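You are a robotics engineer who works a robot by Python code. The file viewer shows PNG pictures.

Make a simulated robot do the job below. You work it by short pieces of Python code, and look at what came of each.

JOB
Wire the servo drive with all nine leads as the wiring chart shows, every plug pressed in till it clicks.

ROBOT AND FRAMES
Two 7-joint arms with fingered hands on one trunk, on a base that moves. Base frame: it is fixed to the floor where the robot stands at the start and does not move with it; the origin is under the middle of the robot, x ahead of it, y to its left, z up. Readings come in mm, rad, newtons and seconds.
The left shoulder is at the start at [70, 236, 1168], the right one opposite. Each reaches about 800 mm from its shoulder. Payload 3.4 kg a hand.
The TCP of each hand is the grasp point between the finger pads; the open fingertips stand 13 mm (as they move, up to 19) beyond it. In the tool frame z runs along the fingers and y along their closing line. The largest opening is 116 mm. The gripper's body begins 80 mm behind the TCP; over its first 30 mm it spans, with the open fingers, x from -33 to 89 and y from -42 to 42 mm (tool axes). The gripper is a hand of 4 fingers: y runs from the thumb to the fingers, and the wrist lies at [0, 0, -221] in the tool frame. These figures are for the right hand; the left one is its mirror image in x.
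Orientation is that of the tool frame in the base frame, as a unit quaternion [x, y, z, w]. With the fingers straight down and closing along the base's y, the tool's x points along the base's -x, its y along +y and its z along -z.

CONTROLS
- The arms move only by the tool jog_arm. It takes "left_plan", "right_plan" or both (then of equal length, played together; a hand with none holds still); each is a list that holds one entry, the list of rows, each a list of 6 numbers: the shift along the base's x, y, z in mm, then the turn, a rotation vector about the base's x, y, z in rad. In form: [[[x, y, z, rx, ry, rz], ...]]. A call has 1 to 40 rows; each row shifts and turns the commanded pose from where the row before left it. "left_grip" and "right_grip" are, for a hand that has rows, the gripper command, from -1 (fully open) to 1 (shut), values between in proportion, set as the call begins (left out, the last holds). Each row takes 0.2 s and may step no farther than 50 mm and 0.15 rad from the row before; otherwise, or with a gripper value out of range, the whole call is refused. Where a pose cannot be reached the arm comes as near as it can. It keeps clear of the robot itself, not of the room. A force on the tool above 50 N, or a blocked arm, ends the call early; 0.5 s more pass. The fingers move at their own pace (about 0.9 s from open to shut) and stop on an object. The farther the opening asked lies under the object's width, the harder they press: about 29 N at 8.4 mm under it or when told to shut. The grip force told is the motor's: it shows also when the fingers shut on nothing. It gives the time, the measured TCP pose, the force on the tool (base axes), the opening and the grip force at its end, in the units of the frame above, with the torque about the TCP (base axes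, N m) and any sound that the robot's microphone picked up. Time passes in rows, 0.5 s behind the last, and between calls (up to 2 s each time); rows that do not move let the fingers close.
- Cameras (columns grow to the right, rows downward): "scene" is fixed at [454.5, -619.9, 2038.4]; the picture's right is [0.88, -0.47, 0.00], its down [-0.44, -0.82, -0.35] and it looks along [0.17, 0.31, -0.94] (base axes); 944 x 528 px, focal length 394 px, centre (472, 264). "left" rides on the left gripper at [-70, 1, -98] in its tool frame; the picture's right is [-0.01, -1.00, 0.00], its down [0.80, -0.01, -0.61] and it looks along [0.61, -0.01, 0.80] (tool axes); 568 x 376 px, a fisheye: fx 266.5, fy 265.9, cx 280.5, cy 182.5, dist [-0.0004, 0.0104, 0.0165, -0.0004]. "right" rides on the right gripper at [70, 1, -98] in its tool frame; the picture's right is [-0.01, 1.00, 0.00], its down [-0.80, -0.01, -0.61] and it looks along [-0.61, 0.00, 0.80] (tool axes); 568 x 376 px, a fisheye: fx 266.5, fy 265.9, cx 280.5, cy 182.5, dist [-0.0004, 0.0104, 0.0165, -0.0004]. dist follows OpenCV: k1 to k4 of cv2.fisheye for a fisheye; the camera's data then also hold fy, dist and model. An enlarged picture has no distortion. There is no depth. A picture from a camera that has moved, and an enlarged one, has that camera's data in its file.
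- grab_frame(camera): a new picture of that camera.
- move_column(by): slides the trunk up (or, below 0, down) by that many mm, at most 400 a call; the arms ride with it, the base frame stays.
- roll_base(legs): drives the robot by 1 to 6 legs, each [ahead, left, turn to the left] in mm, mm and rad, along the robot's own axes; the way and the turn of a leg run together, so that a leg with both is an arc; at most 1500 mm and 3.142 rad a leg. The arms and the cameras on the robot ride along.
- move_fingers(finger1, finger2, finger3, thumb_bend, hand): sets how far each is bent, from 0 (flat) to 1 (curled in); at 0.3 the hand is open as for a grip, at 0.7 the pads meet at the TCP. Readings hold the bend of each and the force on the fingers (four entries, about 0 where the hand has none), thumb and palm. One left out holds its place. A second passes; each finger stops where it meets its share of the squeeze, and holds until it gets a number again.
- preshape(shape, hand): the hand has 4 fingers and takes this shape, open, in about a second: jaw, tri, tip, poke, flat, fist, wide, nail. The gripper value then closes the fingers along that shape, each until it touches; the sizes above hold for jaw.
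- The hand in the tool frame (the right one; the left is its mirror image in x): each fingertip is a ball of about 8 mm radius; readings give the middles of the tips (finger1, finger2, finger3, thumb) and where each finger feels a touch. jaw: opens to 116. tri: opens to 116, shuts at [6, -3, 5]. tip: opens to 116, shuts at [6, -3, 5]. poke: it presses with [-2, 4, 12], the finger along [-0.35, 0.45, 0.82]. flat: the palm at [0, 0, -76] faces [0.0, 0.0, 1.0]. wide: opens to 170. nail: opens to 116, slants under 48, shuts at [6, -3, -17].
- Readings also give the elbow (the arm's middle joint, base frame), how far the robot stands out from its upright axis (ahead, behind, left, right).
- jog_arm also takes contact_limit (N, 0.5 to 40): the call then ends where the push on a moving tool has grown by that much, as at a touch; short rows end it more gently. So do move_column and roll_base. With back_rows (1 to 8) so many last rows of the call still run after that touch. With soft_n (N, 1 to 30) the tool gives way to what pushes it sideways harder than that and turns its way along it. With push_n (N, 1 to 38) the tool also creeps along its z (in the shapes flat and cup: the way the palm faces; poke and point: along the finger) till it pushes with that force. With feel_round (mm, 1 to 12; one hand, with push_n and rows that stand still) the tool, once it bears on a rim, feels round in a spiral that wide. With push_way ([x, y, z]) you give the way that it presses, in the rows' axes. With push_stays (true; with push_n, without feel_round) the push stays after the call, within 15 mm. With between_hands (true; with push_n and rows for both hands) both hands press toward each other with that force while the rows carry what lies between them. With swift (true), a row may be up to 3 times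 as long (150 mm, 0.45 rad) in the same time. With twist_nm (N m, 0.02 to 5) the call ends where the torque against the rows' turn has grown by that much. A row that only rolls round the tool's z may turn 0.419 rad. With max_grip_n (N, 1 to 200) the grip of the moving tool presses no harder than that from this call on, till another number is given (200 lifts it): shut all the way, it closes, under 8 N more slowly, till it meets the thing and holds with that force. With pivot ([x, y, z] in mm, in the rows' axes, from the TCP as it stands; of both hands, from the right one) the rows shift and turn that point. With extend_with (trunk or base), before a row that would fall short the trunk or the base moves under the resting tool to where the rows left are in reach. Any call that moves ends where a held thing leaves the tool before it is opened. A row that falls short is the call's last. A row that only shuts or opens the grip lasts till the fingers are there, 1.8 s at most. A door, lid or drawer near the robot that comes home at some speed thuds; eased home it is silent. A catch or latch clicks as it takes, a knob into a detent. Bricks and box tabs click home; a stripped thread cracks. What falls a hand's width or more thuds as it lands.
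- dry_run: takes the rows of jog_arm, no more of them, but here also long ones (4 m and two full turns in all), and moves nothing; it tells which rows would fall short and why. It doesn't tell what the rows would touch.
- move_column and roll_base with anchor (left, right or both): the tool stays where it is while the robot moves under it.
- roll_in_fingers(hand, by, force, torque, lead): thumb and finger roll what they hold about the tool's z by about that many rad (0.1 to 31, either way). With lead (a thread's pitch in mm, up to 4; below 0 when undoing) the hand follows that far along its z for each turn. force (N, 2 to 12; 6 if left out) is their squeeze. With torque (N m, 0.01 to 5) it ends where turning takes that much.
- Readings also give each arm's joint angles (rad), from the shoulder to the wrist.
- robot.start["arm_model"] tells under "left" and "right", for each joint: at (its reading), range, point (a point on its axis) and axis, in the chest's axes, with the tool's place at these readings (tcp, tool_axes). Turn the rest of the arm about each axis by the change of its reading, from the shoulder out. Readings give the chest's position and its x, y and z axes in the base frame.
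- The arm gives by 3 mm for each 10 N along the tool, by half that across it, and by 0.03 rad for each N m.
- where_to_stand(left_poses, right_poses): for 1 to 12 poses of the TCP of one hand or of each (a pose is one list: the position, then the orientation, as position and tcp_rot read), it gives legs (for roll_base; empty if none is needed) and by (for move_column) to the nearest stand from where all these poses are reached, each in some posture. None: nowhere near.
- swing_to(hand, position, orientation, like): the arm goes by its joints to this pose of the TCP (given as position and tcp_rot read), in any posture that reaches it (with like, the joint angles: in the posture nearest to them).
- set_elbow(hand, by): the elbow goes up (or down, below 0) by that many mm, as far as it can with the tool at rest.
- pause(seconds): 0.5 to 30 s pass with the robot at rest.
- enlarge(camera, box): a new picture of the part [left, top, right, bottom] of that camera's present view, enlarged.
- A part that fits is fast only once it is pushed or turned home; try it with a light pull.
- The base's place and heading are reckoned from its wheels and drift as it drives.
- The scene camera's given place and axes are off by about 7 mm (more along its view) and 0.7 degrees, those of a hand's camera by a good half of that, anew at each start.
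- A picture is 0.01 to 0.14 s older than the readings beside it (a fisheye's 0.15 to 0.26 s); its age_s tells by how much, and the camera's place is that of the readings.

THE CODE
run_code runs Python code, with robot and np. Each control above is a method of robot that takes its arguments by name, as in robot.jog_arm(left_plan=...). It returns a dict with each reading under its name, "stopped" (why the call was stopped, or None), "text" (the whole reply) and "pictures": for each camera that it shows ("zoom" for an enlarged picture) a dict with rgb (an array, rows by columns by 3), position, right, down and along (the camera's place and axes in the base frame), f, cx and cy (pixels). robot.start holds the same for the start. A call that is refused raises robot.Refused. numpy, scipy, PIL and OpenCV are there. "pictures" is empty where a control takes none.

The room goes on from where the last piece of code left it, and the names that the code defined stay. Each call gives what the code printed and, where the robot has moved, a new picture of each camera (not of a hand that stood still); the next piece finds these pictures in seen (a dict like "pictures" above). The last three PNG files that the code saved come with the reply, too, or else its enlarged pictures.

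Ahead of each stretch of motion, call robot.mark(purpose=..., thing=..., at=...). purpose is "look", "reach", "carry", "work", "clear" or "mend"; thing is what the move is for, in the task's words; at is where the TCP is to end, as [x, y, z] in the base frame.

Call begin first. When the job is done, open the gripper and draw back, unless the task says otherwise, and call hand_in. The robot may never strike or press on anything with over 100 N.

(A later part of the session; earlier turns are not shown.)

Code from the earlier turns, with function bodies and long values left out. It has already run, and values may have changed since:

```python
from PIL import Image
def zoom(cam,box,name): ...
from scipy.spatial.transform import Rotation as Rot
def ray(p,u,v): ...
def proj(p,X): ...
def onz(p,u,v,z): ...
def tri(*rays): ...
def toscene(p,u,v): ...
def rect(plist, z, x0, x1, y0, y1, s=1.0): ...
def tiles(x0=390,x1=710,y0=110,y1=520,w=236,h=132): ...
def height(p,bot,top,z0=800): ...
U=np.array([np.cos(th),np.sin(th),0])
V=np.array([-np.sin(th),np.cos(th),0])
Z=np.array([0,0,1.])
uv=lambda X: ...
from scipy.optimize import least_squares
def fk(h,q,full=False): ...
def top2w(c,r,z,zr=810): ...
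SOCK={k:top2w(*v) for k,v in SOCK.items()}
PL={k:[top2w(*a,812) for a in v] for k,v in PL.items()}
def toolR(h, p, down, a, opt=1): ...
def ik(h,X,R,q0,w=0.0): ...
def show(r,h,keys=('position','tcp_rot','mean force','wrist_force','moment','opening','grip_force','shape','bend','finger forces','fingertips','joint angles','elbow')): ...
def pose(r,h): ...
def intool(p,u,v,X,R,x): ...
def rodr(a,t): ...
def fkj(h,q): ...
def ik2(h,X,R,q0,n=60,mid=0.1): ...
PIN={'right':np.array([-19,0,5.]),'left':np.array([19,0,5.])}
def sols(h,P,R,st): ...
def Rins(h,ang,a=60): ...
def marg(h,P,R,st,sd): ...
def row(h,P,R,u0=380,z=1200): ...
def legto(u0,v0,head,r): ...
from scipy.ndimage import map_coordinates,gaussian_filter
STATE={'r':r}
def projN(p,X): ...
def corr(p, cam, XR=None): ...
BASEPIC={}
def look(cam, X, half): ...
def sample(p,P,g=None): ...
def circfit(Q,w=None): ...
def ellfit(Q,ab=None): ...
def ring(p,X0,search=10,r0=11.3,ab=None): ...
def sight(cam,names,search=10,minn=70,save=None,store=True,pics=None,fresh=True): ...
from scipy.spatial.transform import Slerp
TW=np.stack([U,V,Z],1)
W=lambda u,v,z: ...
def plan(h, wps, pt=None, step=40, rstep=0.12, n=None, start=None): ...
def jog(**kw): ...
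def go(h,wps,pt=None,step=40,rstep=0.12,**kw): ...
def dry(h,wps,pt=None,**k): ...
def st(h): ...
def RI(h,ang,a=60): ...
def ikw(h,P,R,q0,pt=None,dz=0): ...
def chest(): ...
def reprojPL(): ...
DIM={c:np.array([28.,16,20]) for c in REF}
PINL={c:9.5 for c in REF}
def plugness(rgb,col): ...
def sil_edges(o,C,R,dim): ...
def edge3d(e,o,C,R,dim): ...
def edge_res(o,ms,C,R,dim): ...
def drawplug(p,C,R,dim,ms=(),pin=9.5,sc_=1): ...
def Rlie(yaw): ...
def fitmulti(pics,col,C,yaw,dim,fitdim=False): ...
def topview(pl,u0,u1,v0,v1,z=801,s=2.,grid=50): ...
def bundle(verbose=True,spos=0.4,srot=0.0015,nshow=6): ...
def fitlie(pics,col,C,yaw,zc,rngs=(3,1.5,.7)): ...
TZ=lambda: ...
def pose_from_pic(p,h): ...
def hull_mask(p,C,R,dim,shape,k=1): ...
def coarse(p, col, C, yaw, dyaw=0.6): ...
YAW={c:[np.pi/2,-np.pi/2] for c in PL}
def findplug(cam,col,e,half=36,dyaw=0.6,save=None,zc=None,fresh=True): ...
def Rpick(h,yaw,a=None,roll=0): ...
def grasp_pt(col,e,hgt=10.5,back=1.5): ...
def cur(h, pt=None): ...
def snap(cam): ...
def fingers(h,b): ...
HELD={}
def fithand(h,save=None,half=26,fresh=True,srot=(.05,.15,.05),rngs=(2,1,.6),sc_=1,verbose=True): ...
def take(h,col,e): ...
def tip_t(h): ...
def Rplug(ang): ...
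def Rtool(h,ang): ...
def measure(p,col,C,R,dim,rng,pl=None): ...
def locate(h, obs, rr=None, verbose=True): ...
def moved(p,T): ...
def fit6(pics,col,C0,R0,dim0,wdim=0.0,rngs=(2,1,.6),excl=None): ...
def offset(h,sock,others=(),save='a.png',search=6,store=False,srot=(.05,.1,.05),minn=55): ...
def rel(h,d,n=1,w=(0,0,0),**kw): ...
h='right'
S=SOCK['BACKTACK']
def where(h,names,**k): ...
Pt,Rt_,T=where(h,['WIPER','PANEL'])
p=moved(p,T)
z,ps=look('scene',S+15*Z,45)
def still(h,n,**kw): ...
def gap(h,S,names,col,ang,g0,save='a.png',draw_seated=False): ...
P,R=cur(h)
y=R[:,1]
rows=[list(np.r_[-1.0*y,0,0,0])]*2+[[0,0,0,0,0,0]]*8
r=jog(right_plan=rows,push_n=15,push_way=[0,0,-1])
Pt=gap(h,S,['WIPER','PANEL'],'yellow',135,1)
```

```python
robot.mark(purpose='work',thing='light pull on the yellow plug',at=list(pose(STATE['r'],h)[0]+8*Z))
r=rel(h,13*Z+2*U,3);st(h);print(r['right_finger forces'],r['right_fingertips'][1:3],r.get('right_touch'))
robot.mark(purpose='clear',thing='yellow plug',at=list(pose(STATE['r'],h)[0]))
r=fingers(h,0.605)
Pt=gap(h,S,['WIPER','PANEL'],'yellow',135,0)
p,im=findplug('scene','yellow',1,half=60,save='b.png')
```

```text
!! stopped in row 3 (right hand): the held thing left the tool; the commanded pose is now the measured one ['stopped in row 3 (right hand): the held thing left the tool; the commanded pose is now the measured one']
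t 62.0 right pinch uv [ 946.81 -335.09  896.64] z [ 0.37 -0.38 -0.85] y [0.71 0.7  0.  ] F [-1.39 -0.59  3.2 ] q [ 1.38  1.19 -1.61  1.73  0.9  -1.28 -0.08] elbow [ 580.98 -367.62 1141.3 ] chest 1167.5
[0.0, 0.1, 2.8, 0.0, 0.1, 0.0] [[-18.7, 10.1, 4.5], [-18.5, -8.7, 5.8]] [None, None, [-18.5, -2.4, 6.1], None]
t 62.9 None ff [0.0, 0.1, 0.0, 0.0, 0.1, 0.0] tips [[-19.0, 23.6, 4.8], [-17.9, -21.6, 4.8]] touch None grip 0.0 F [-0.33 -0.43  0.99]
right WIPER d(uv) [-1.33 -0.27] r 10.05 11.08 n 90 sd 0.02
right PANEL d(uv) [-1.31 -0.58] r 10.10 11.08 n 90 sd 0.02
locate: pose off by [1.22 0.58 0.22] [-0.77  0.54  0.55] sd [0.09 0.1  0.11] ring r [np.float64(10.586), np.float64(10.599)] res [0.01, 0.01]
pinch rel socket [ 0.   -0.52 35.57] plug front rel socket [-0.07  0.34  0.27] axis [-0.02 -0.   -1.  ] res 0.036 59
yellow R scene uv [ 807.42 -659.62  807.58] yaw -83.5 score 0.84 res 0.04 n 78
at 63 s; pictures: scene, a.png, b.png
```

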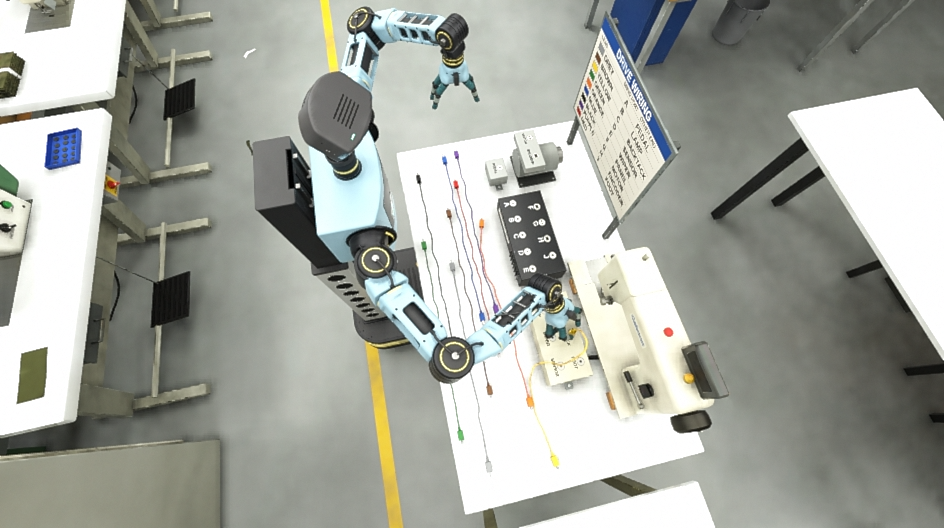

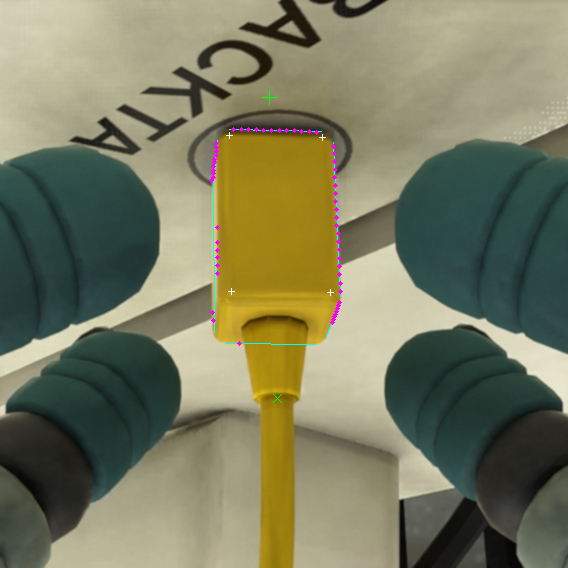

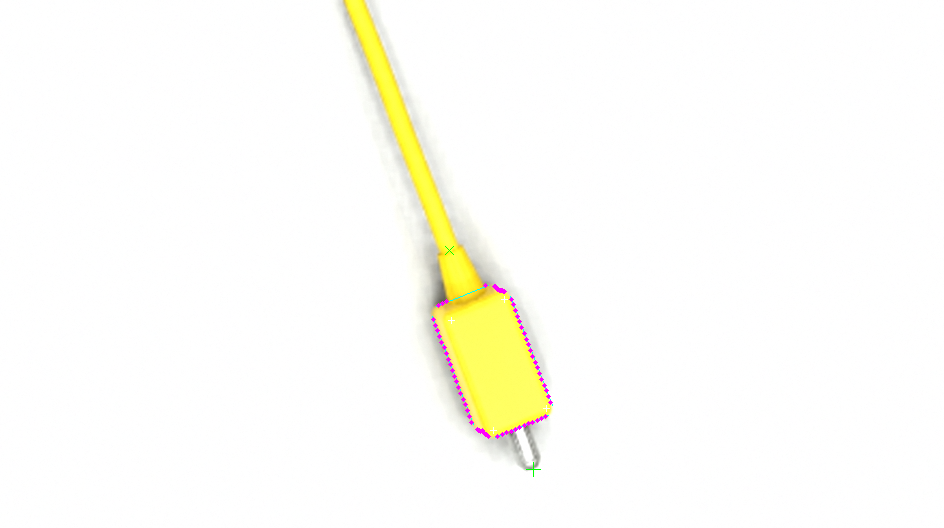

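```python
def ring(p,X0,search=10,r0=10.6,ab=None):
    g=gaussian_filter(p['rgb'].astype(float).min(2),0.8)
    an=np.linspace(0,2*np.pi,90,endpoint=False);ra,rb=10.1,11.11
    gx=np.arange(-search,search+.01,0.4);C=X0+np.stack(list(np.meshgrid(gx,gx))+[np.zeros((len(gx),)*2)],-1).reshape(-1,3)
    best=(-1,None,None)
    for k in(.94,.97,1,1.03,1.06):
        EE=(np.cos(an)[:,None]*U*ra+np.sin(an)[:,None]*V*rb)[::2]*k
        a=sample(p,C[:,None]+EE*.95,g);b=sample(p,C[:,None]+EE*1.035,g)
        s=(np.clip((a-b)/(a+10),0,.25)*(a>45)).mean(1);i=s.argmax()
        if s[i]>best[0]:best=(s[i],C[i].copy(),ra*k,rb*k)
    _,c,ra,rb=best
    for it in range(3):
        rs=1+np.arange(-.07,.071,0.003);EE=np.cos(an)[:,None]*U*ra+np.sin(an)[:,None]*V*rb
        pr=sample(p,c+EE[:,None]*rs[None,:,None],g);d=-np.gradient(pr,axis=1);d=gaussian_filter(d,(0,2))
        k=d[:,2:-2].argmax(1)+2;i_=np.arange(90);stg=d[i_,k]/(pr[:,0]+10);ok=(stg>0.2*np.percentile(stg,80))&(pr[:,0]>45)&(k>2)&(k<len(rs)-3)
        den=d[i_,k-1]-2*d[i_,k]+d[i_,k+1];sub=np.clip(0.5*(d[i_,k-1]-d[i_,k+1])/np.where(np.abs(den)>1e-9,den,1),-1,1)
        Q=(c+EE*(rs[k]+sub*.003)[:,None])[:,:2]
        if ok.sum()<15:return None
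        for t in(0.5,0.3,0.18,0.12):
            cc,ra,rb=ellfit(Q[ok],1/1.1);e=np.abs(np.hypot((Q-cc)@U[:2]/ra,(Q-cc)@V[:2]/rb)-1)*r0;o2=ok&(e<t)
            if o2.sum()>=15:ok=o2
        cc,ra,rb=ellfit(Q[ok],1/1.1);c=np.r_[cc,c[2]]
    return dict(c=c,r=np.sqrt(ra*rb),ra=ra,rb=rb,n=int(ok.sum()),sd=float(e[ok].std()),Q=np.c_[Q[ok],np.full(ok.sum(),c[2])])
def hdir(ang):return TW@np.array([np.cos(np.radians(ang)),np.sin(np.radians(ang)),0])
def mid(R0,R1,t):return Slerp([0,1],Rot.from_matrix([R0,R1]))([t]).as_matrix()[0]
G=grasp_pt('yellow',1,10,5);Rg=Rpick(h,YAW['yellow'][1]);P,R=cur(h)
wp=[(P+35*hdir(135)+35*Z,R),(W(790,-380,985),mid(R,Rg,0.35)),(W(780,-590,915),mid(R,Rg,0.85)),(G+28*Z,Rg)]
dry(h,wp+[(G,Rg)])
```

```text
26 rows: every row is in reach
right fingertips at the last pose, as now bent (base frame): [[587.0, -841.0, 853.0], [583.0, -841.0, 810.0], [627.0, -848.0, 810.0], [624.0, -846.0, 854.0]]
at 63 s; pictures: scene
```

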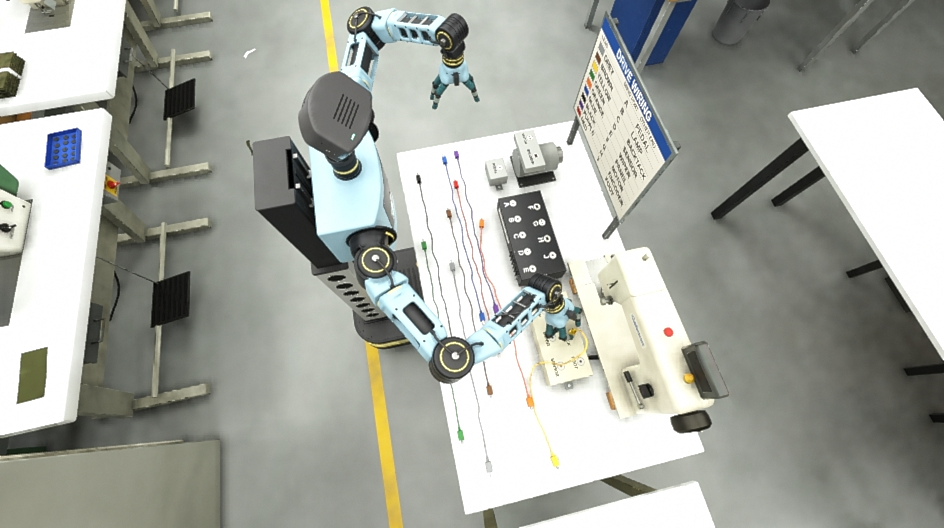

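```python
robot.mark(purpose='reach',thing='yellow lead, other plug',at=list(G-Rg@PIN[h]))
r=go(h,wp);st(h)
def seeplug(h,col,e,half=34,save='a.png',dyaw=0.3):
    p,im=findplug(h,col,e,half=half,dyaw=dyaw)
    x,MS,m=fitmulti([p],col,PL[col][e],YAW[col][e],DIM[col])
    P,R=cur(h);Rl=Rlie(x[3])
    print('  free z',uv(x[:3]),'yaw %.1f res %.3f n %d'%(np.degrees(x[3]),m,len(MS[0])),'pinch in plug frame',Rl.T@(P-x[:3]))
    Image.fromarray(drawplug(p,x[:3],Rl,DIM[col],MS[0],PINL[col])).save(save)
    if abs(x[2]-TZ()-8)<6 and len(MS[0])>25:PL[col][e]=x[:3].copy();YAW[col][e]=x[3]
seeplug(h,'yellow',1)
```

```text
t 69.1 right pinch uv [ 805.46 -653.88  837.14] z [ 0.09 -0.86 -0.5 ] y [-0.99 -0.11  0.01] F [-0.41  0.72 -0.2 ] q [ 1.24  1.33 -1.84  1.16  0.5  -1.04 -2.74] elbow [ 537.54 -382.38 1127.5 ] chest 1165.1
yellow R right uv [ 806.03 -662.68  807.58] yaw -83.9 score 0.88 res 0.03 n 77
  free z [ 806.02 -662.59  807.83] yaw -83.9 res 0.026 n 77 pinch in plug frame [-5.28  0.24 29.03]
at 69 s; pictures: scene, right, a.png
```

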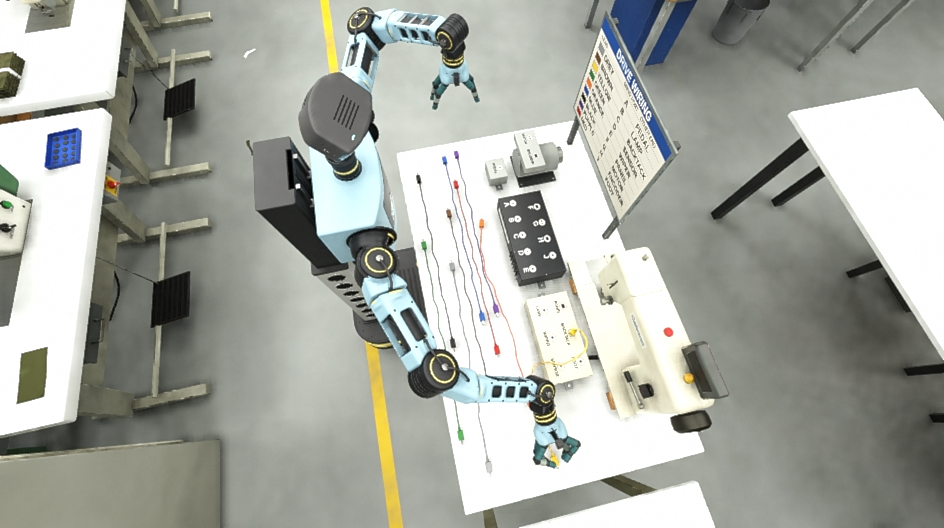

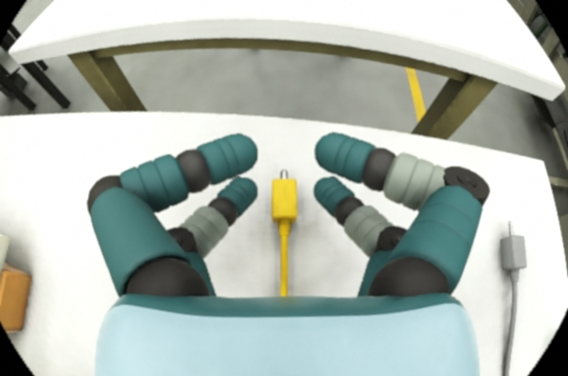

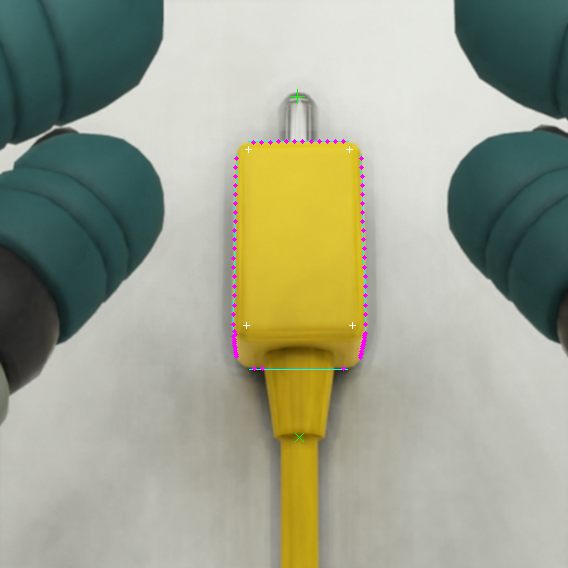

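```python
def descend(h,col,e,hgt=9.5,back=5,cl=2.5):
    P,R=cur(h);G=grasp_pt(col,e,hgt,back);d=G-P
    w=Rot.from_matrix(Rpick(h,YAW[col][e])@R.T).as_rotvec()
    if np.linalg.norm(w)<0.02:w=0*w
    dx=d+(R-Rot.from_rotvec(w).as_matrix()@R)@PIN[h]
    n=max(2,int(np.ceil(abs(d[2])/5)));k=max(1,n//2)
    rows=[list(np.r_[dx[:2]/k*(i<k),dx[2]/n,w/k*(i<k)]) for i in range(n)]
    r=jog(**{h+'_plan':rows},contact_limit=cl);st(h);print(r[h+'_finger forces'],r.get(h+'_touch'))
descend(h,'yellow',1)
seeplug(h,'yellow',1,half=30)
```

```text
t 70.8 right pinch uv [ 807.24 -653.41  810.64] z [ 0.09 -0.86 -0.5 ] y [-0.99 -0.11  0.  ] F [ 0.56 -0.16 -0.5 ] q [ 1.17  1.26 -1.86  1.07  0.5  -1.   -2.68] elbow [ 551.29 -376.93 1116.1 ] chest 1165.1
[0.1, 0.0, 0.0, 0.0, 0.0, 0.1] None
yellow R right uv [ 805.95 -660.52  807.58] yaw -84.0 score 0.89 res 0.03 n 77
  free z [ 805.96 -660.7   807.19] yaw -84.0 res 0.029 n 77 pinch in plug frame [-5.96  2.58  2.88]
at 71 s; pictures: scene, right, a.png
```

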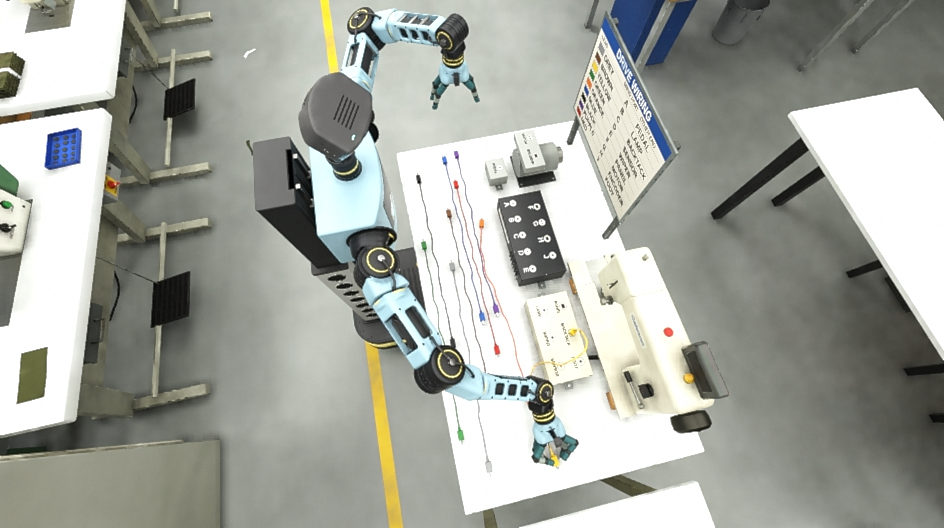

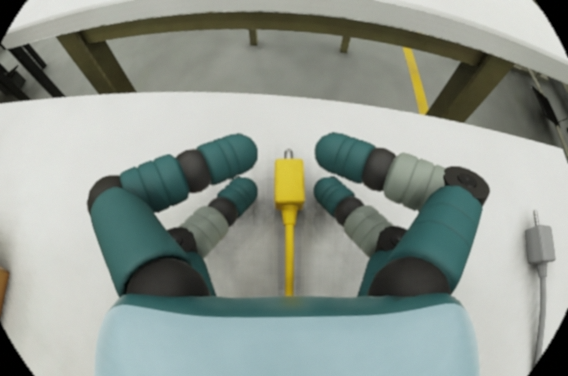

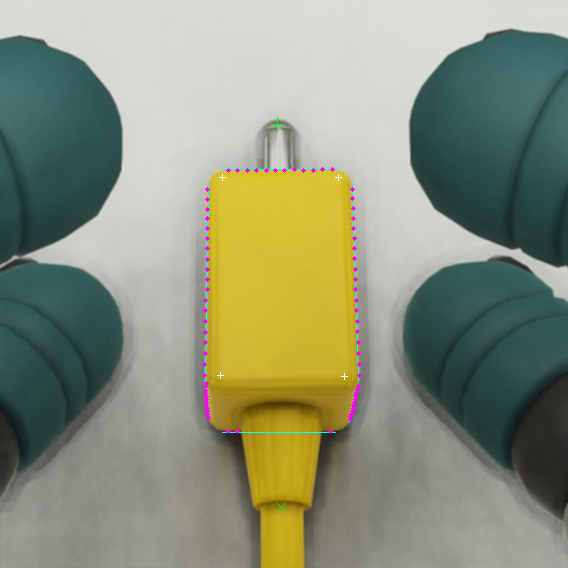

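```python
r=rel(h,-2.2*Z-1.0*U,1,contact_limit=2);print(r[h+'_finger forces'])
r=fingers(h,0.8)
seeplug(h,'yellow',1,half=30,save='b.png')
take(h,'yellow',1);im=fithand(h,fresh=False,srot=(.02,.01,.05))
S=SOCK['C'];ANG=180;Rt=Rtool(h,ANG);tp=tip_t(h);P,R=cur(h,tp)
wp=[(P+45*Z,R),(W(770,-500,930),mid(R,Rt,.35)),(W(770,-250,950),mid(R,Rt,.8)),(W(810,-10,935),Rt),(S+35*Z-12*U,Rt),(S+9*Z,Rt)]
dry(h,wp,tp,step=35)
```

```text
!! stopped in row 1 (right hand): the force on the tool changed by as much as was asked; the commanded pose now lies on the row's line, as far along as the tool got ["stopped in row 1 (right hand): the force on the tool changed by as much as was asked; the commanded pose now lies on the row's line, as far along as the tool got"]
[0.0, 0.0, 0.7, 0.0, 0.1, 0.0]
t 72.9 None ff [0.0, 8.6, 8.7, 0.0, 0.1, 0.0] tips [[-19.7, 13.0, 2.3], [-19.5, -14.5, 2.1]] touch [None, [-19.0, 6.9, 2.2], [-19.1, -8.1, 3.1], None] grip 9.0 F [-0.22 -0.32  0.21]
yellow R right uv [ 807.7  -660.06  807.58] yaw -84.1 score 0.88 res 0.10 n 77
  free z [ 807.63 -659.38  809.  ] yaw -84.1 res 0.034 n 76 pinch in plug frame [-5.52 -0.23 -0.81]
in hand yellow shift [-0.07 -0.02  0.13] turn deg [-0.31 -0.24 -0.06] res 0.017 n 45 | pinch in plug [-5.45 -0.21 -0.94] a 59.9 axis [ 0.1  -0.99  0.  ]
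28 rows: right hand would fall short: row 19, 20, 21 (row 19: joint 4 at its end (1 is at the shoulder); short by 30.0 mm and 0.052 rad; another posture of the arm reaches the last pose; with extend_with the robot looks for a place from which the rows are in reach)
right fingertips at the last pose, as now bent (base frame): [[822.0, -200.0, 906.0], [861.0, -217.0, 908.0], [855.0, -243.0, 908.0], [811.0, -236.0, 907.0]]
at 73 s; pictures: scene, b.png
```

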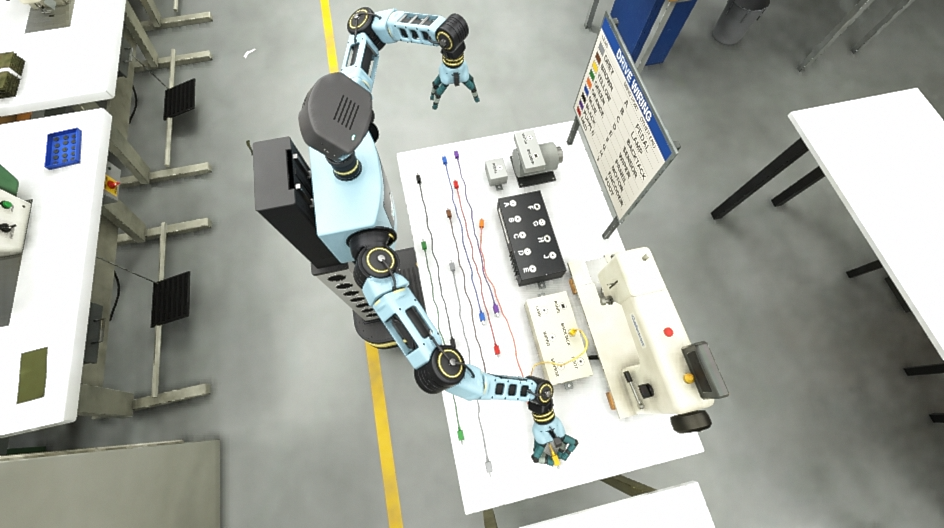

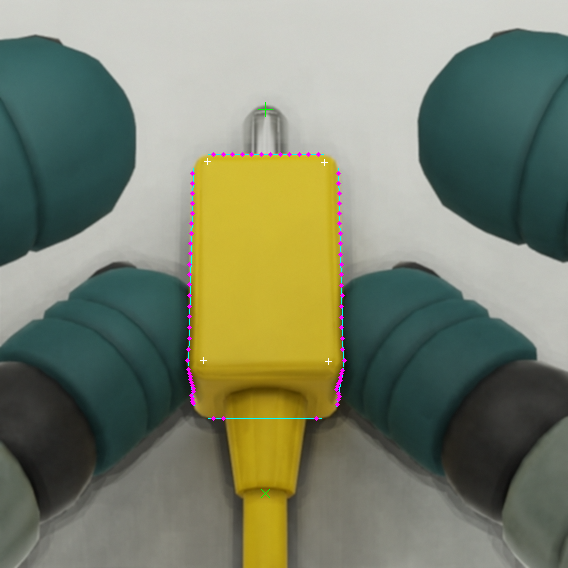

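```python
def ok_dry(h,wps,pt=None,**k):
    rows=plan(h,wps,pt,**k);t=robot.dry_run(**{h+'_plan':[rows]})['text'].split('\n')[0];print(len(rows),'rows:',t);return t.startswith('every row')
wp=[(P+45*Z,R),(W(805,-500,915),mid(R,Rt,.3)),(W(822,-260,925),mid(R,Rt,.62)),(W(835,-30,925),mid(R,Rt,.92)),(S+32*Z-10*U,Rt),(S+9*Z,Rt)]
if ok_dry(h,wp,tp,step=35):
    robot.mark(purpose='carry',thing='yellow lead to port C',at=list(S-Rt@tp))
    r=go(h,wp,tp,step=35);st(h);print(r[h+'_finger forces'])
    d=offset(h,'C',['B','D'],store=True)
```

```text
25 rows: every row is in reach
t 79.1 right pinch uv [889.29   5.69 905.22] z [ 0.5  -0.01 -0.86] y [ 0.    1.   -0.01] F [ 0.33 -0.43 -1.1 ] q [ 1.32  0.72 -1.55  2.1   0.81 -1.46 -0.15] elbow [ 674.63 -285.08 1105.7 ] chest 1163.5
[0.0, 8.8, 8.7, 0.0, 0.0, 0.0]
right C d(uv) [-3.21  0.61] r 9.89 10.88 n 89 sd 0.02
right B d(uv) [-3.23 -0.83] r 9.89 10.88 n 81 sd 0.03
right D d(uv) [-3.29  2.06] r 9.86 10.85 n 80 sd 0.03
locate: pose off by [ 0.17 -0.6   2.  ] [-0.27 -0.02 -0.08] sd [0.12 0.09 0.08] ring r [np.float64(10.626), np.float64(10.621), np.float64(10.598)] res [0.02, 0.04, 0.03]
in hand yellow shift [-0.1   0.09  1.19] turn deg [-0.6  -6.68 -0.62] res 0.017 n 43 | pinch in plug [-5.48 -0.29 -2.14] a 53.2 axis [-0.12  0.01 -0.99]
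OFFSET tip-C uv [-2.63 -0.16  8.41] tilt deg [-6.6   0.37] plug z dir -179.3
at 79 s; pictures: scene, right, a.png
```

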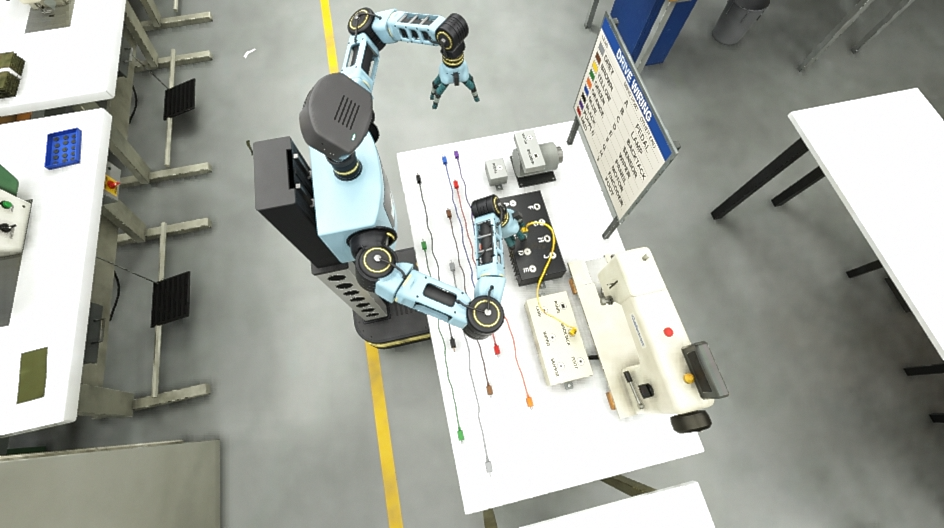

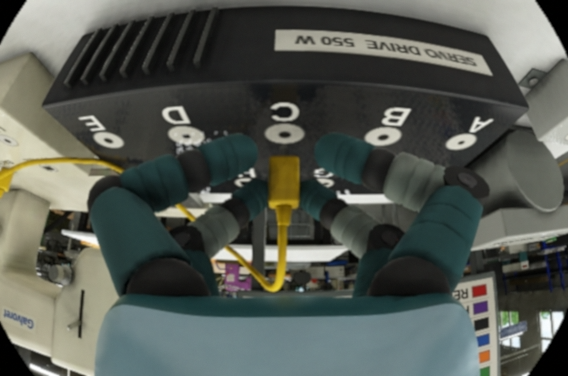

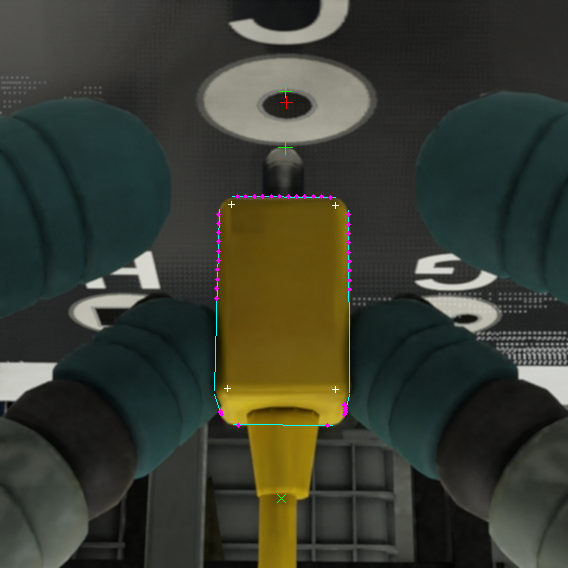

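```python
def twoview(h,sock,save='b.png'):
    H=HELD[h];col=H['col'];snap('scene');z,ps=look('scene',SOCK[sock]+25*Z,45)
    ex=[H['Xt']+H['Rt']@(PIN[h]+[0,s*14,-2]) for s in(-1,1)]
    (C,Rp,dm),MS,m=fit6([moved(H['p'],H['T']),ps],col,H['Xt']+H['Rt']@H['C'],H['Rp'],DIM[col],0,excl=ex,rngs=(1.5,.8,.6))
    d=C+Rp[:,0]*(dm[0]/2+PINL[col])-SOCK[sock]
    print('two views: tip-sock',uv(d),'tilt',np.degrees(TW.T@Rp[:,0])[:2],'res %.3f'%m,[len(k) for k in MS])
    Image.fromarray(drawplug(ps,C,Rp,dm,MS[1],PINL[col])).save(save);return d,Rp
def align(h,hover=2.0,ang=None,n=2,mintilt=1.0,**kw):
    H=HELD[h];Rp=H['Rp'];w=np.cross(Rp[:,0],-Z)
    if np.linalg.norm(w)<np.radians(mintilt):w=0*w
    if ang is not None:
        e=np.radians(ang)-np.arctan2(Rp[:,2]@V,Rp[:,2]@U);e=(e+np.pi)%(2*np.pi)-np.pi
        if abs(e)>np.radians(0.7):w=w+e*Z
    t=H['Rt']@tip_t(h);dx=-H['d']+hover*Z+t-Rot.from_rotvec(w).apply(t)
    n=max(n,int(np.ceil(np.linalg.norm(w)/0.08)))
    return rel(h,dx,n,w,**kw)
twoview(h,'C')
robot.mark(purpose='work',thing='yellow plug into port C',at=list(pose(STATE['r'],h)[0]-HELD[h]['d']-9.5*Z))
r=align(h,2.0);st(h)
d=offset(h,'C',['B','D'])
```

```text
two views: tip-sock [ 0.79 -0.52  7.26] tilt [-3.3  -0.01] res 0.052 [37, 30]
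t 80.1 right pinch uv [890.53   6.13 898.45] z [ 0.6  -0.01 -0.8 ] y [ 0.    1.   -0.02] F [ 0.3   0.81 -0.5 ] q [ 1.28  0.73 -1.6   2.15  0.62 -1.45 -0.07] elbow [ 668.88 -288.33 1097.1 ] chest 1163.5
right C d(uv) [-2.63  1.1 ] r 9.97 10.97 n 83 sd 0.03
locate: pose off by [ 0.9  -1.13  0.81] [-0.01 -0.02 -0.01] sd [0.37 0.13 0.19] ring r [np.float64(10.593)] res [0.0]
in hand yellow shift [-0.39 -0.35  0.36] turn deg [ 0.09 -0.69  0.11] res 0.018 n 47 | pinch in plug [-5.09  0.05 -2.5 ] a 52.5 axis [-0.01 -0.   -1.  ]
OFFSET tip-C uv [-0.49 -1.17  1.99] tilt deg [-0.66 -0.  ] plug z dir -179.6
at 80 s; pictures: scene, right, b.png, a.png
```

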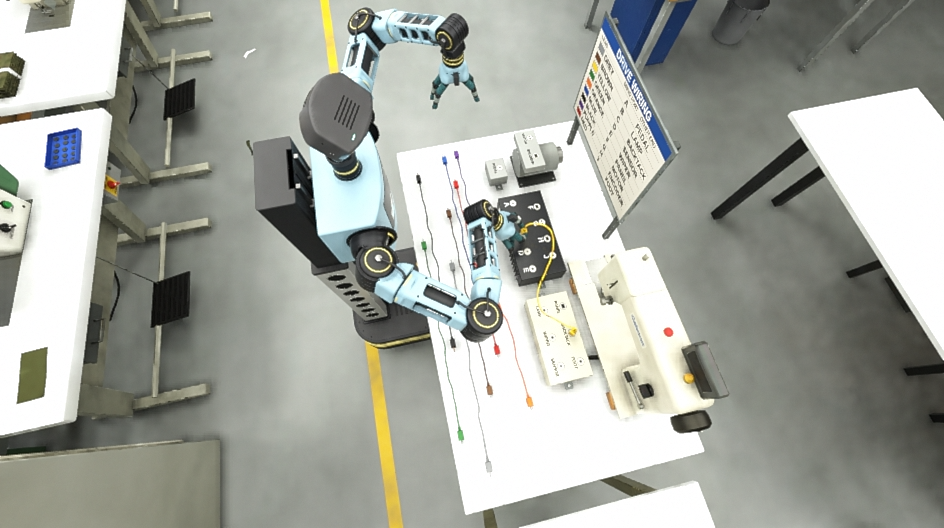

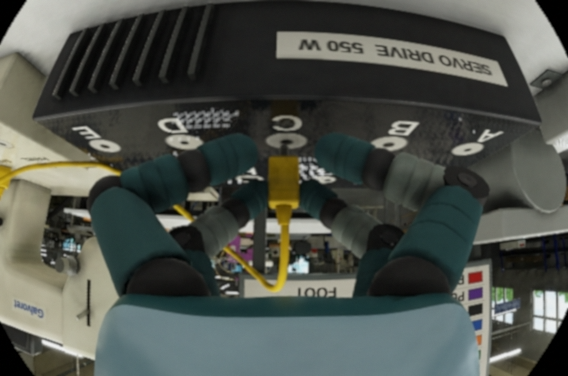

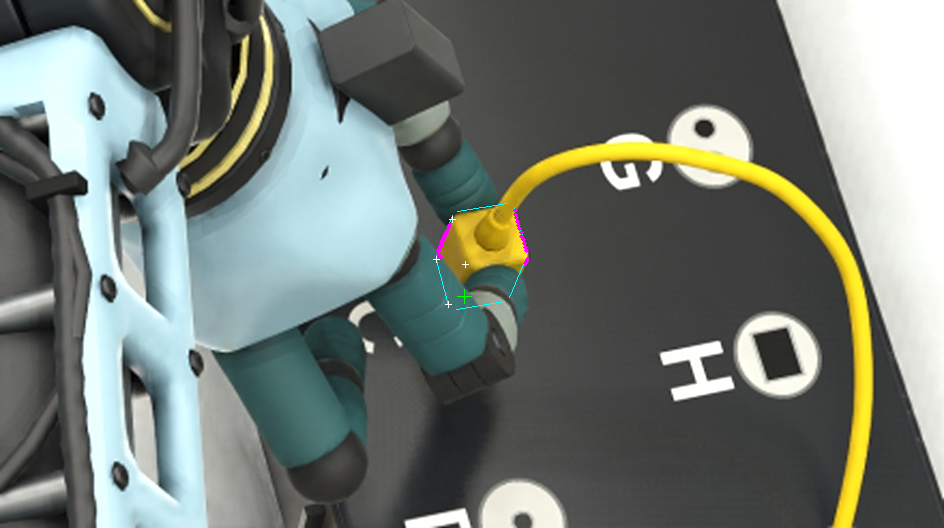

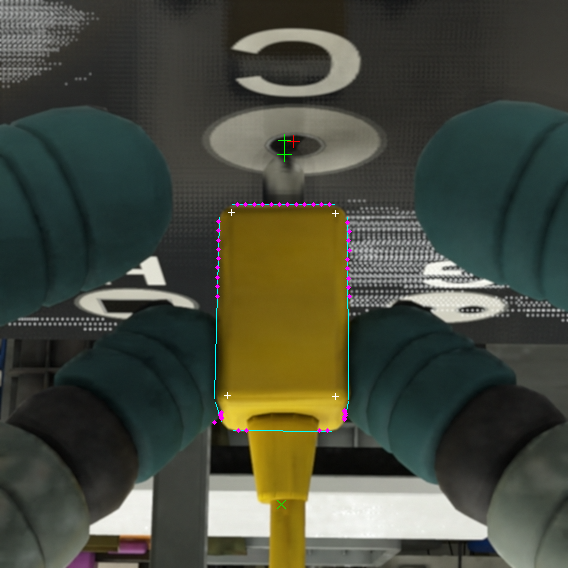

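```python
def fithand(h,save=None,half=26,fresh=True,srot=(.05,.15,.05),rngs=(2,1,.6),sc_=1,verbose=True,sz=0.35):
    H=HELD[h];col=H['col'];dim=DIM[col]
    if fresh:snap(h)
    X,R=pose_from_pic(BASEPIC[h],h)
    z,p=look(h,X+R@(H['C']+4*H['R'][:,0]),half);pl=plugness(p['rgb'],col)
    R0=R@H['R'];Pn=X+R@H['pin'];C0=Pn-R0@H['pip'];x=np.zeros(7);x[:3]=R0.T@(X+R@H['C']-C0)*[1,1,0]
    def ps(y):
        D=R0@Rot.from_rotvec(y[3:6]).as_matrix()@R0.T;return Pn+D@(C0-Pn)+R0@y[:3],D@R0
    for rng in rngs:
        C,Rr=ps(x);ms=measure(p,col,C,Rr,dim,rng,pl)
        if H['pip'][2]>1:
            tp=[projN(p,X+R@(H['pin']+[0,s*14,0])) for s in(-1,1)];rr=9.3*p['f']/np.linalg.norm(Pn-p['position'])
            ms=[m for m in ms if min(np.linalg.norm(m[2]-t) for t in tp)>rr]
        f=lambda y:np.r_[edge_res(p['position'],ms,*ps(y),dim)-y[6],0.15*y[:3]/[2,2,sz],0.15*y[3:6]/np.array(srot),0.15*y[6]/0.15]
        s=least_squares(f,x,loss='soft_l1',f_scale=0.15);x=s.x
    C,Rr=ps(x);H['C']=R.T@(C-X);H['R']=R.T@Rr;H['p']=p;H['XR']=(X,R)
    if verbose:print('in hand',col,'shift',x[:3],'turn deg',np.degrees(x[3:6]),'bias %.2f res %.3f n %d'%(x[6],np.median(np.abs(s.fun)),len(ms)),'| pinch in plug',H['R'].T@(H['pin']-H['C']),'a %.1f'%np.degrees(np.arcsin(H['R'][2,0])))
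    im=drawplug(p,C,Rr,dim,ms,PINL[col],sc_)
    if save:Image.fromarray(im).save(save)
    return im
def take(h,col,e):
    X,R=pose_from_pic(BASEPIC[h],h);C=PL[col][e];tips=np.array(STATE['r'][h+'_fingertips'])
    H=HELD[h]=dict(col=col,C=R.T@(C-X),R=R.T@Rlie(YAW[col][e]))
    H['pin']=np.array([PIN[h][0]*1.02,0,tips[1:3,2].mean()]);H['pip']=H['R'].T@(H['pin']-H['C'])
def fit6(pics,col,C0,R0,dim0,wdim=0.0,rngs=(2,1,.6),excl=None,sb=0.15):
    n=len(pics);x=np.zeros(6+n);pls=[plugness(p['rgb'],col) for p in pics]
    ps_=lambda y:(C0+y[:3],R0@Rot.from_rotvec(y[3:6]).as_matrix(),dim0)
    far=[np.linalg.norm(C0-p['position'])>900 for p in pics]
    for rng in rngs:
        MS=[measure(p,col,*ps_(x),rng,pl) for p,pl in zip(pics,pls)]
        if excl is not None:MS=[[m for m in ms if all(np.linalg.norm(np.cross(E-p['position'],m[1]))>9.3 for E in excl)] for p,ms in zip(pics,MS)]
        f=lambda y:np.r_[np.concatenate([(edge_res(p['position'],ms,*ps_(y))-y[6+i])*(0.5 if far[i] else 1) for i,(p,ms) in enumerate(zip(pics,MS))]),y[3:6]*1.0,y[:3]*.01,0.15*y[6:]/(sb if n>1 else 0.01)]
        s=least_squares(f,x,loss='soft_l1',f_scale=0.1);x=s.x
    if n>1:print('  bias',x[6:])
    return ps_(x),MS,np.median(np.abs(s.fun))
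H=HELD[h];H['pin']=np.array([-19.5,0,2.2]);H['pip']=np.array([-5.45,-0.2,-0.9])+Rot.from_euler('y',0).as_matrix()@np.array([(2.2-5)*.866-0.25,0,(5-2.2)*.5-.43])
print(H['pip'])
d=offset(h,'C',['A','B','D','E']);twoview(h,'C')
```

```text
[-8.12 -0.2   0.07]
right C d(uv) [-2.38  1.2 ] r 9.99 10.99 n 82 sd 0.02
right A d(uv) [-2.08  0.14] r 10.08 11.09 n 78 sd 0.03
right E d(uv) [-2.63  2.59] r 10.01 11.01 n 79 sd 0.03
locate: pose off by [ 1.01 -1.21  0.65] [-0.7  -0.02  0.53] sd [0.08 0.08 0.06] ring r [np.float64(10.583), np.float64(10.666), np.float64(10.621)] res [0.02, 0.02, 0.01]
in hand yellow shift [ 0.09  0.14 -0.06] turn deg [0.57 2.25 0.66] bias -0.00 res 0.067 n 77 | pinch in plug [-8.22 -0.34  0.12] a 54.7
OFFSET tip-C uv [ 1.93 -1.57  1.35] tilt deg [ 1.6  -0.69] plug z dir 179.9
  bias [0.11 0.03]
two views: tip-sock [ 2.58 -1.61  1.23] tilt [ 1.69 -0.79] res 0.027 [37, 42]
at 80 s; pictures: a.png, b.png
```

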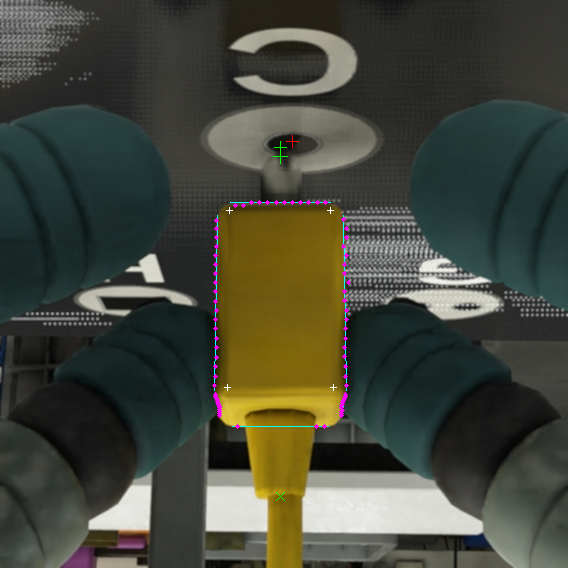

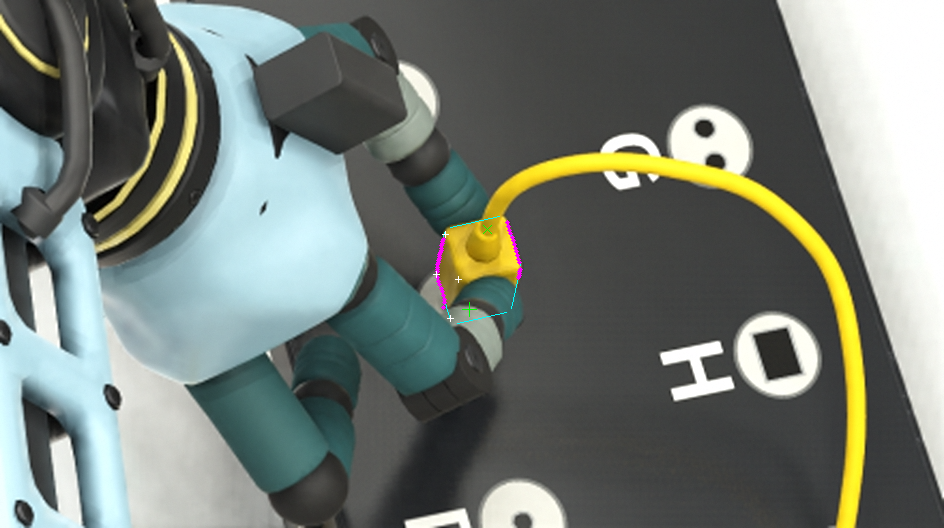

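```python
import inspect
def fithand(h,save=None,half=26,fresh=True,srot=(.05,.15,.05),rngs=(2,1,.6),sc_=1,verbose=True,sz=0.35):
    H=HELD[h];col=H['col'];dim=DIM[col]
    if fresh:snap(h)
    X,R=pose_from_pic(BASEPIC[h],h)
    z,p=look(h,X+R@(H['C']+4*H['R'][:,0]),half);pl=plugness(p['rgb'],col)
    R0=R@H['R'];Pn=X+R@H['pin'];C0=Pn-R0@H['pip'];x=np.zeros(7);x[:3]=R0.T@(X+R@H['C']-C0)*[1,1,0]
    def ps(y):
        D=R0@Rot.from_rotvec(y[3:6]).as_matrix()@R0.T;return Pn+D@(C0-Pn)+R0@y[:3],D@R0
    for rng in rngs:
        C,Rr=ps(x);ms=measure(p,col,C,Rr,dim,rng,pl)
        tp=[projN(p,X+R@(H['pin']+[0,s*14,0])) for s in(-1,1)];rr=8.8*p['f']/np.linalg.norm(Pn-p['position'])
        ms=[m for m in ms if min(np.linalg.norm(m[2]-t) for t in tp)>rr]
        f=lambda y:np.r_[edge_res(p['position'],ms,*ps(y),dim)-y[6],0.15*y[:3]/[2,2,sz],0.15*y[3:6]/np.array(srot),0.15*y[6]/0.15]
        s=least_squares(f,x,loss='soft_l1',f_scale=0.15);x=s.x
    C,Rr=ps(x);H['C']=R.T@(C-X);H['R']=R.T@Rr;H['p']=p;H['XR']=(X,R)
    if verbose:print('in hand',col,'shift',x[:3],'turn deg',np.degrees(x[3:6]),'bias %.2f res %.3f n %d'%(x[6],np.median(np.abs(s.fun)),len(ms)),'| pinch in plug',H['R'].T@(H['pin']-H['C']),'a %.1f'%np.degrees(np.arcsin(H['R'][2,0])))
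    im=drawplug(p,C,Rr,dim,ms,PINL[col],sc_)
    if save:Image.fromarray(im).save(save)
    return im
HELD[h]['d']=W(2.35,-1.6,1.3)
r=align(h,1.5,n=1);st(h)
d=offset(h,'C',['A','E']);d2,Rp2=twoview(h,'C')
```

```text
t 80.9 right pinch uv [888.8    7.98 900.03] z [ 0.58 -0.01 -0.82] y [ 0.  1. -0.] F [ 0.29  0.08 -0.1 ] q [ 1.28  0.73 -1.59  2.15  0.66 -1.44 -0.08] elbow [ 670.17 -289.22 1098.7 ] chest 1163.5
right E d(uv) [-1.1   0.81] r 10.03 11.03 n 73 sd 0.03
locate: pose off by [0.11 0.05 0.49] [-0.04 -0.01  0.01] sd [0.37 0.43 0.31] ring r [np.float64(10.592)] res [0.0]
in hand yellow shift [-0.12  0.09  0.03] turn deg [ 0.54 -2.07  0.31] bias 0.08 res 0.039 n 39 | pinch in plug [-8.01 -0.29  0.03] a 52.7
OFFSET tip-C uv [-1.8   0.51  3.14] tilt deg [-1.94 -0.24] plug z dir 179.3
  bias [ 0.21 -0.06]
two views: tip-sock [0.83 0.41 2.49] tilt [ 0.03 -0.32] res 0.031 [36, 42]
at 81 s; pictures: scene, a.png, b.png
```

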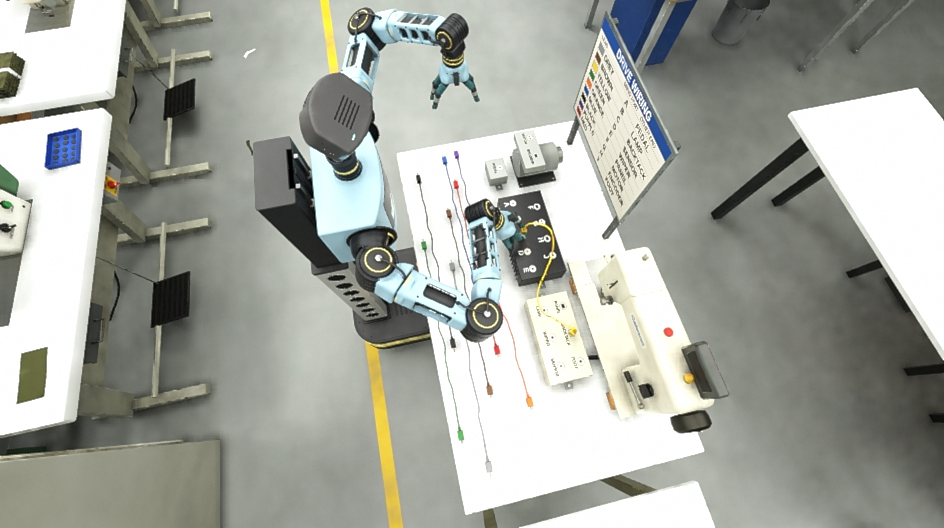

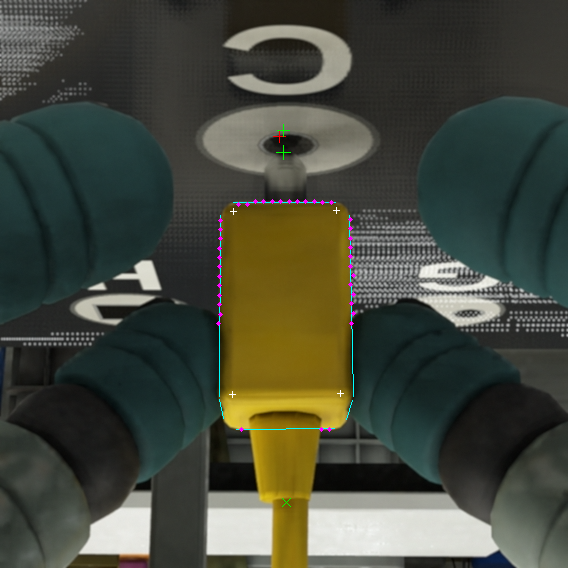

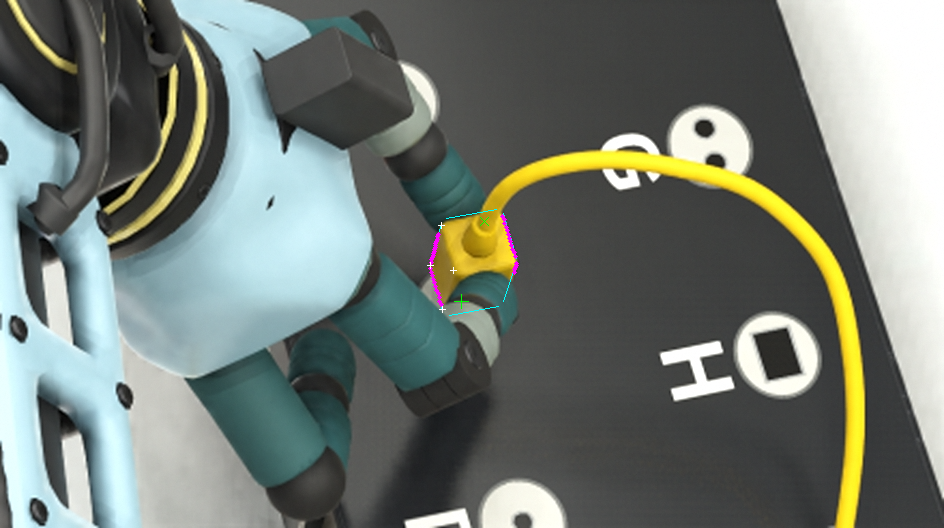

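```python
rows=[list(np.r_[-0.7*U,0,0,0])]+[[0,0,0,0,0,0]]*7
r=jog(right_plan=rows,push_n=12,push_way=[0,0,-1]);st(h);print(r['right_finger forces'],r['right_fingertips'][1:3],r.get('right_touch'),r['right_wrist_force'])
snap(h);z,p=look(h,S+15*Z,36);Image.fromarray(p['rgb']).save('a.png')
snap('scene');z,ps=look('scene',S+15*Z,45);Image.fromarray(drawplug(ps,S+12.84*Z,Rplug(180),DIM['yellow'])).save('b.png')
```

```text
t 82.9 right pinch uv [888.5    8.43 890.83] z [ 0.59 -0.01 -0.81] y [ 0.  1. -0.] F [-0.47 -0.62  7.23] q [ 1.26  0.73 -1.6   2.14  0.62 -1.43 -0.07] elbow [ 667.92 -286.72 1096.4 ] chest 1163.8
[0.1, 11.1, 11.7, 0.0, 0.0, 0.0] [[-18.6, 12.6, 2.3], [-19.5, -14.5, 2.1]] [None, [-19.6, 6.9, 2.0], [-19.0, -9.5, 3.0], None] [0.0, -0.7, 10.8]
at 83 s; pictures: scene, right, a.png, b.png
```

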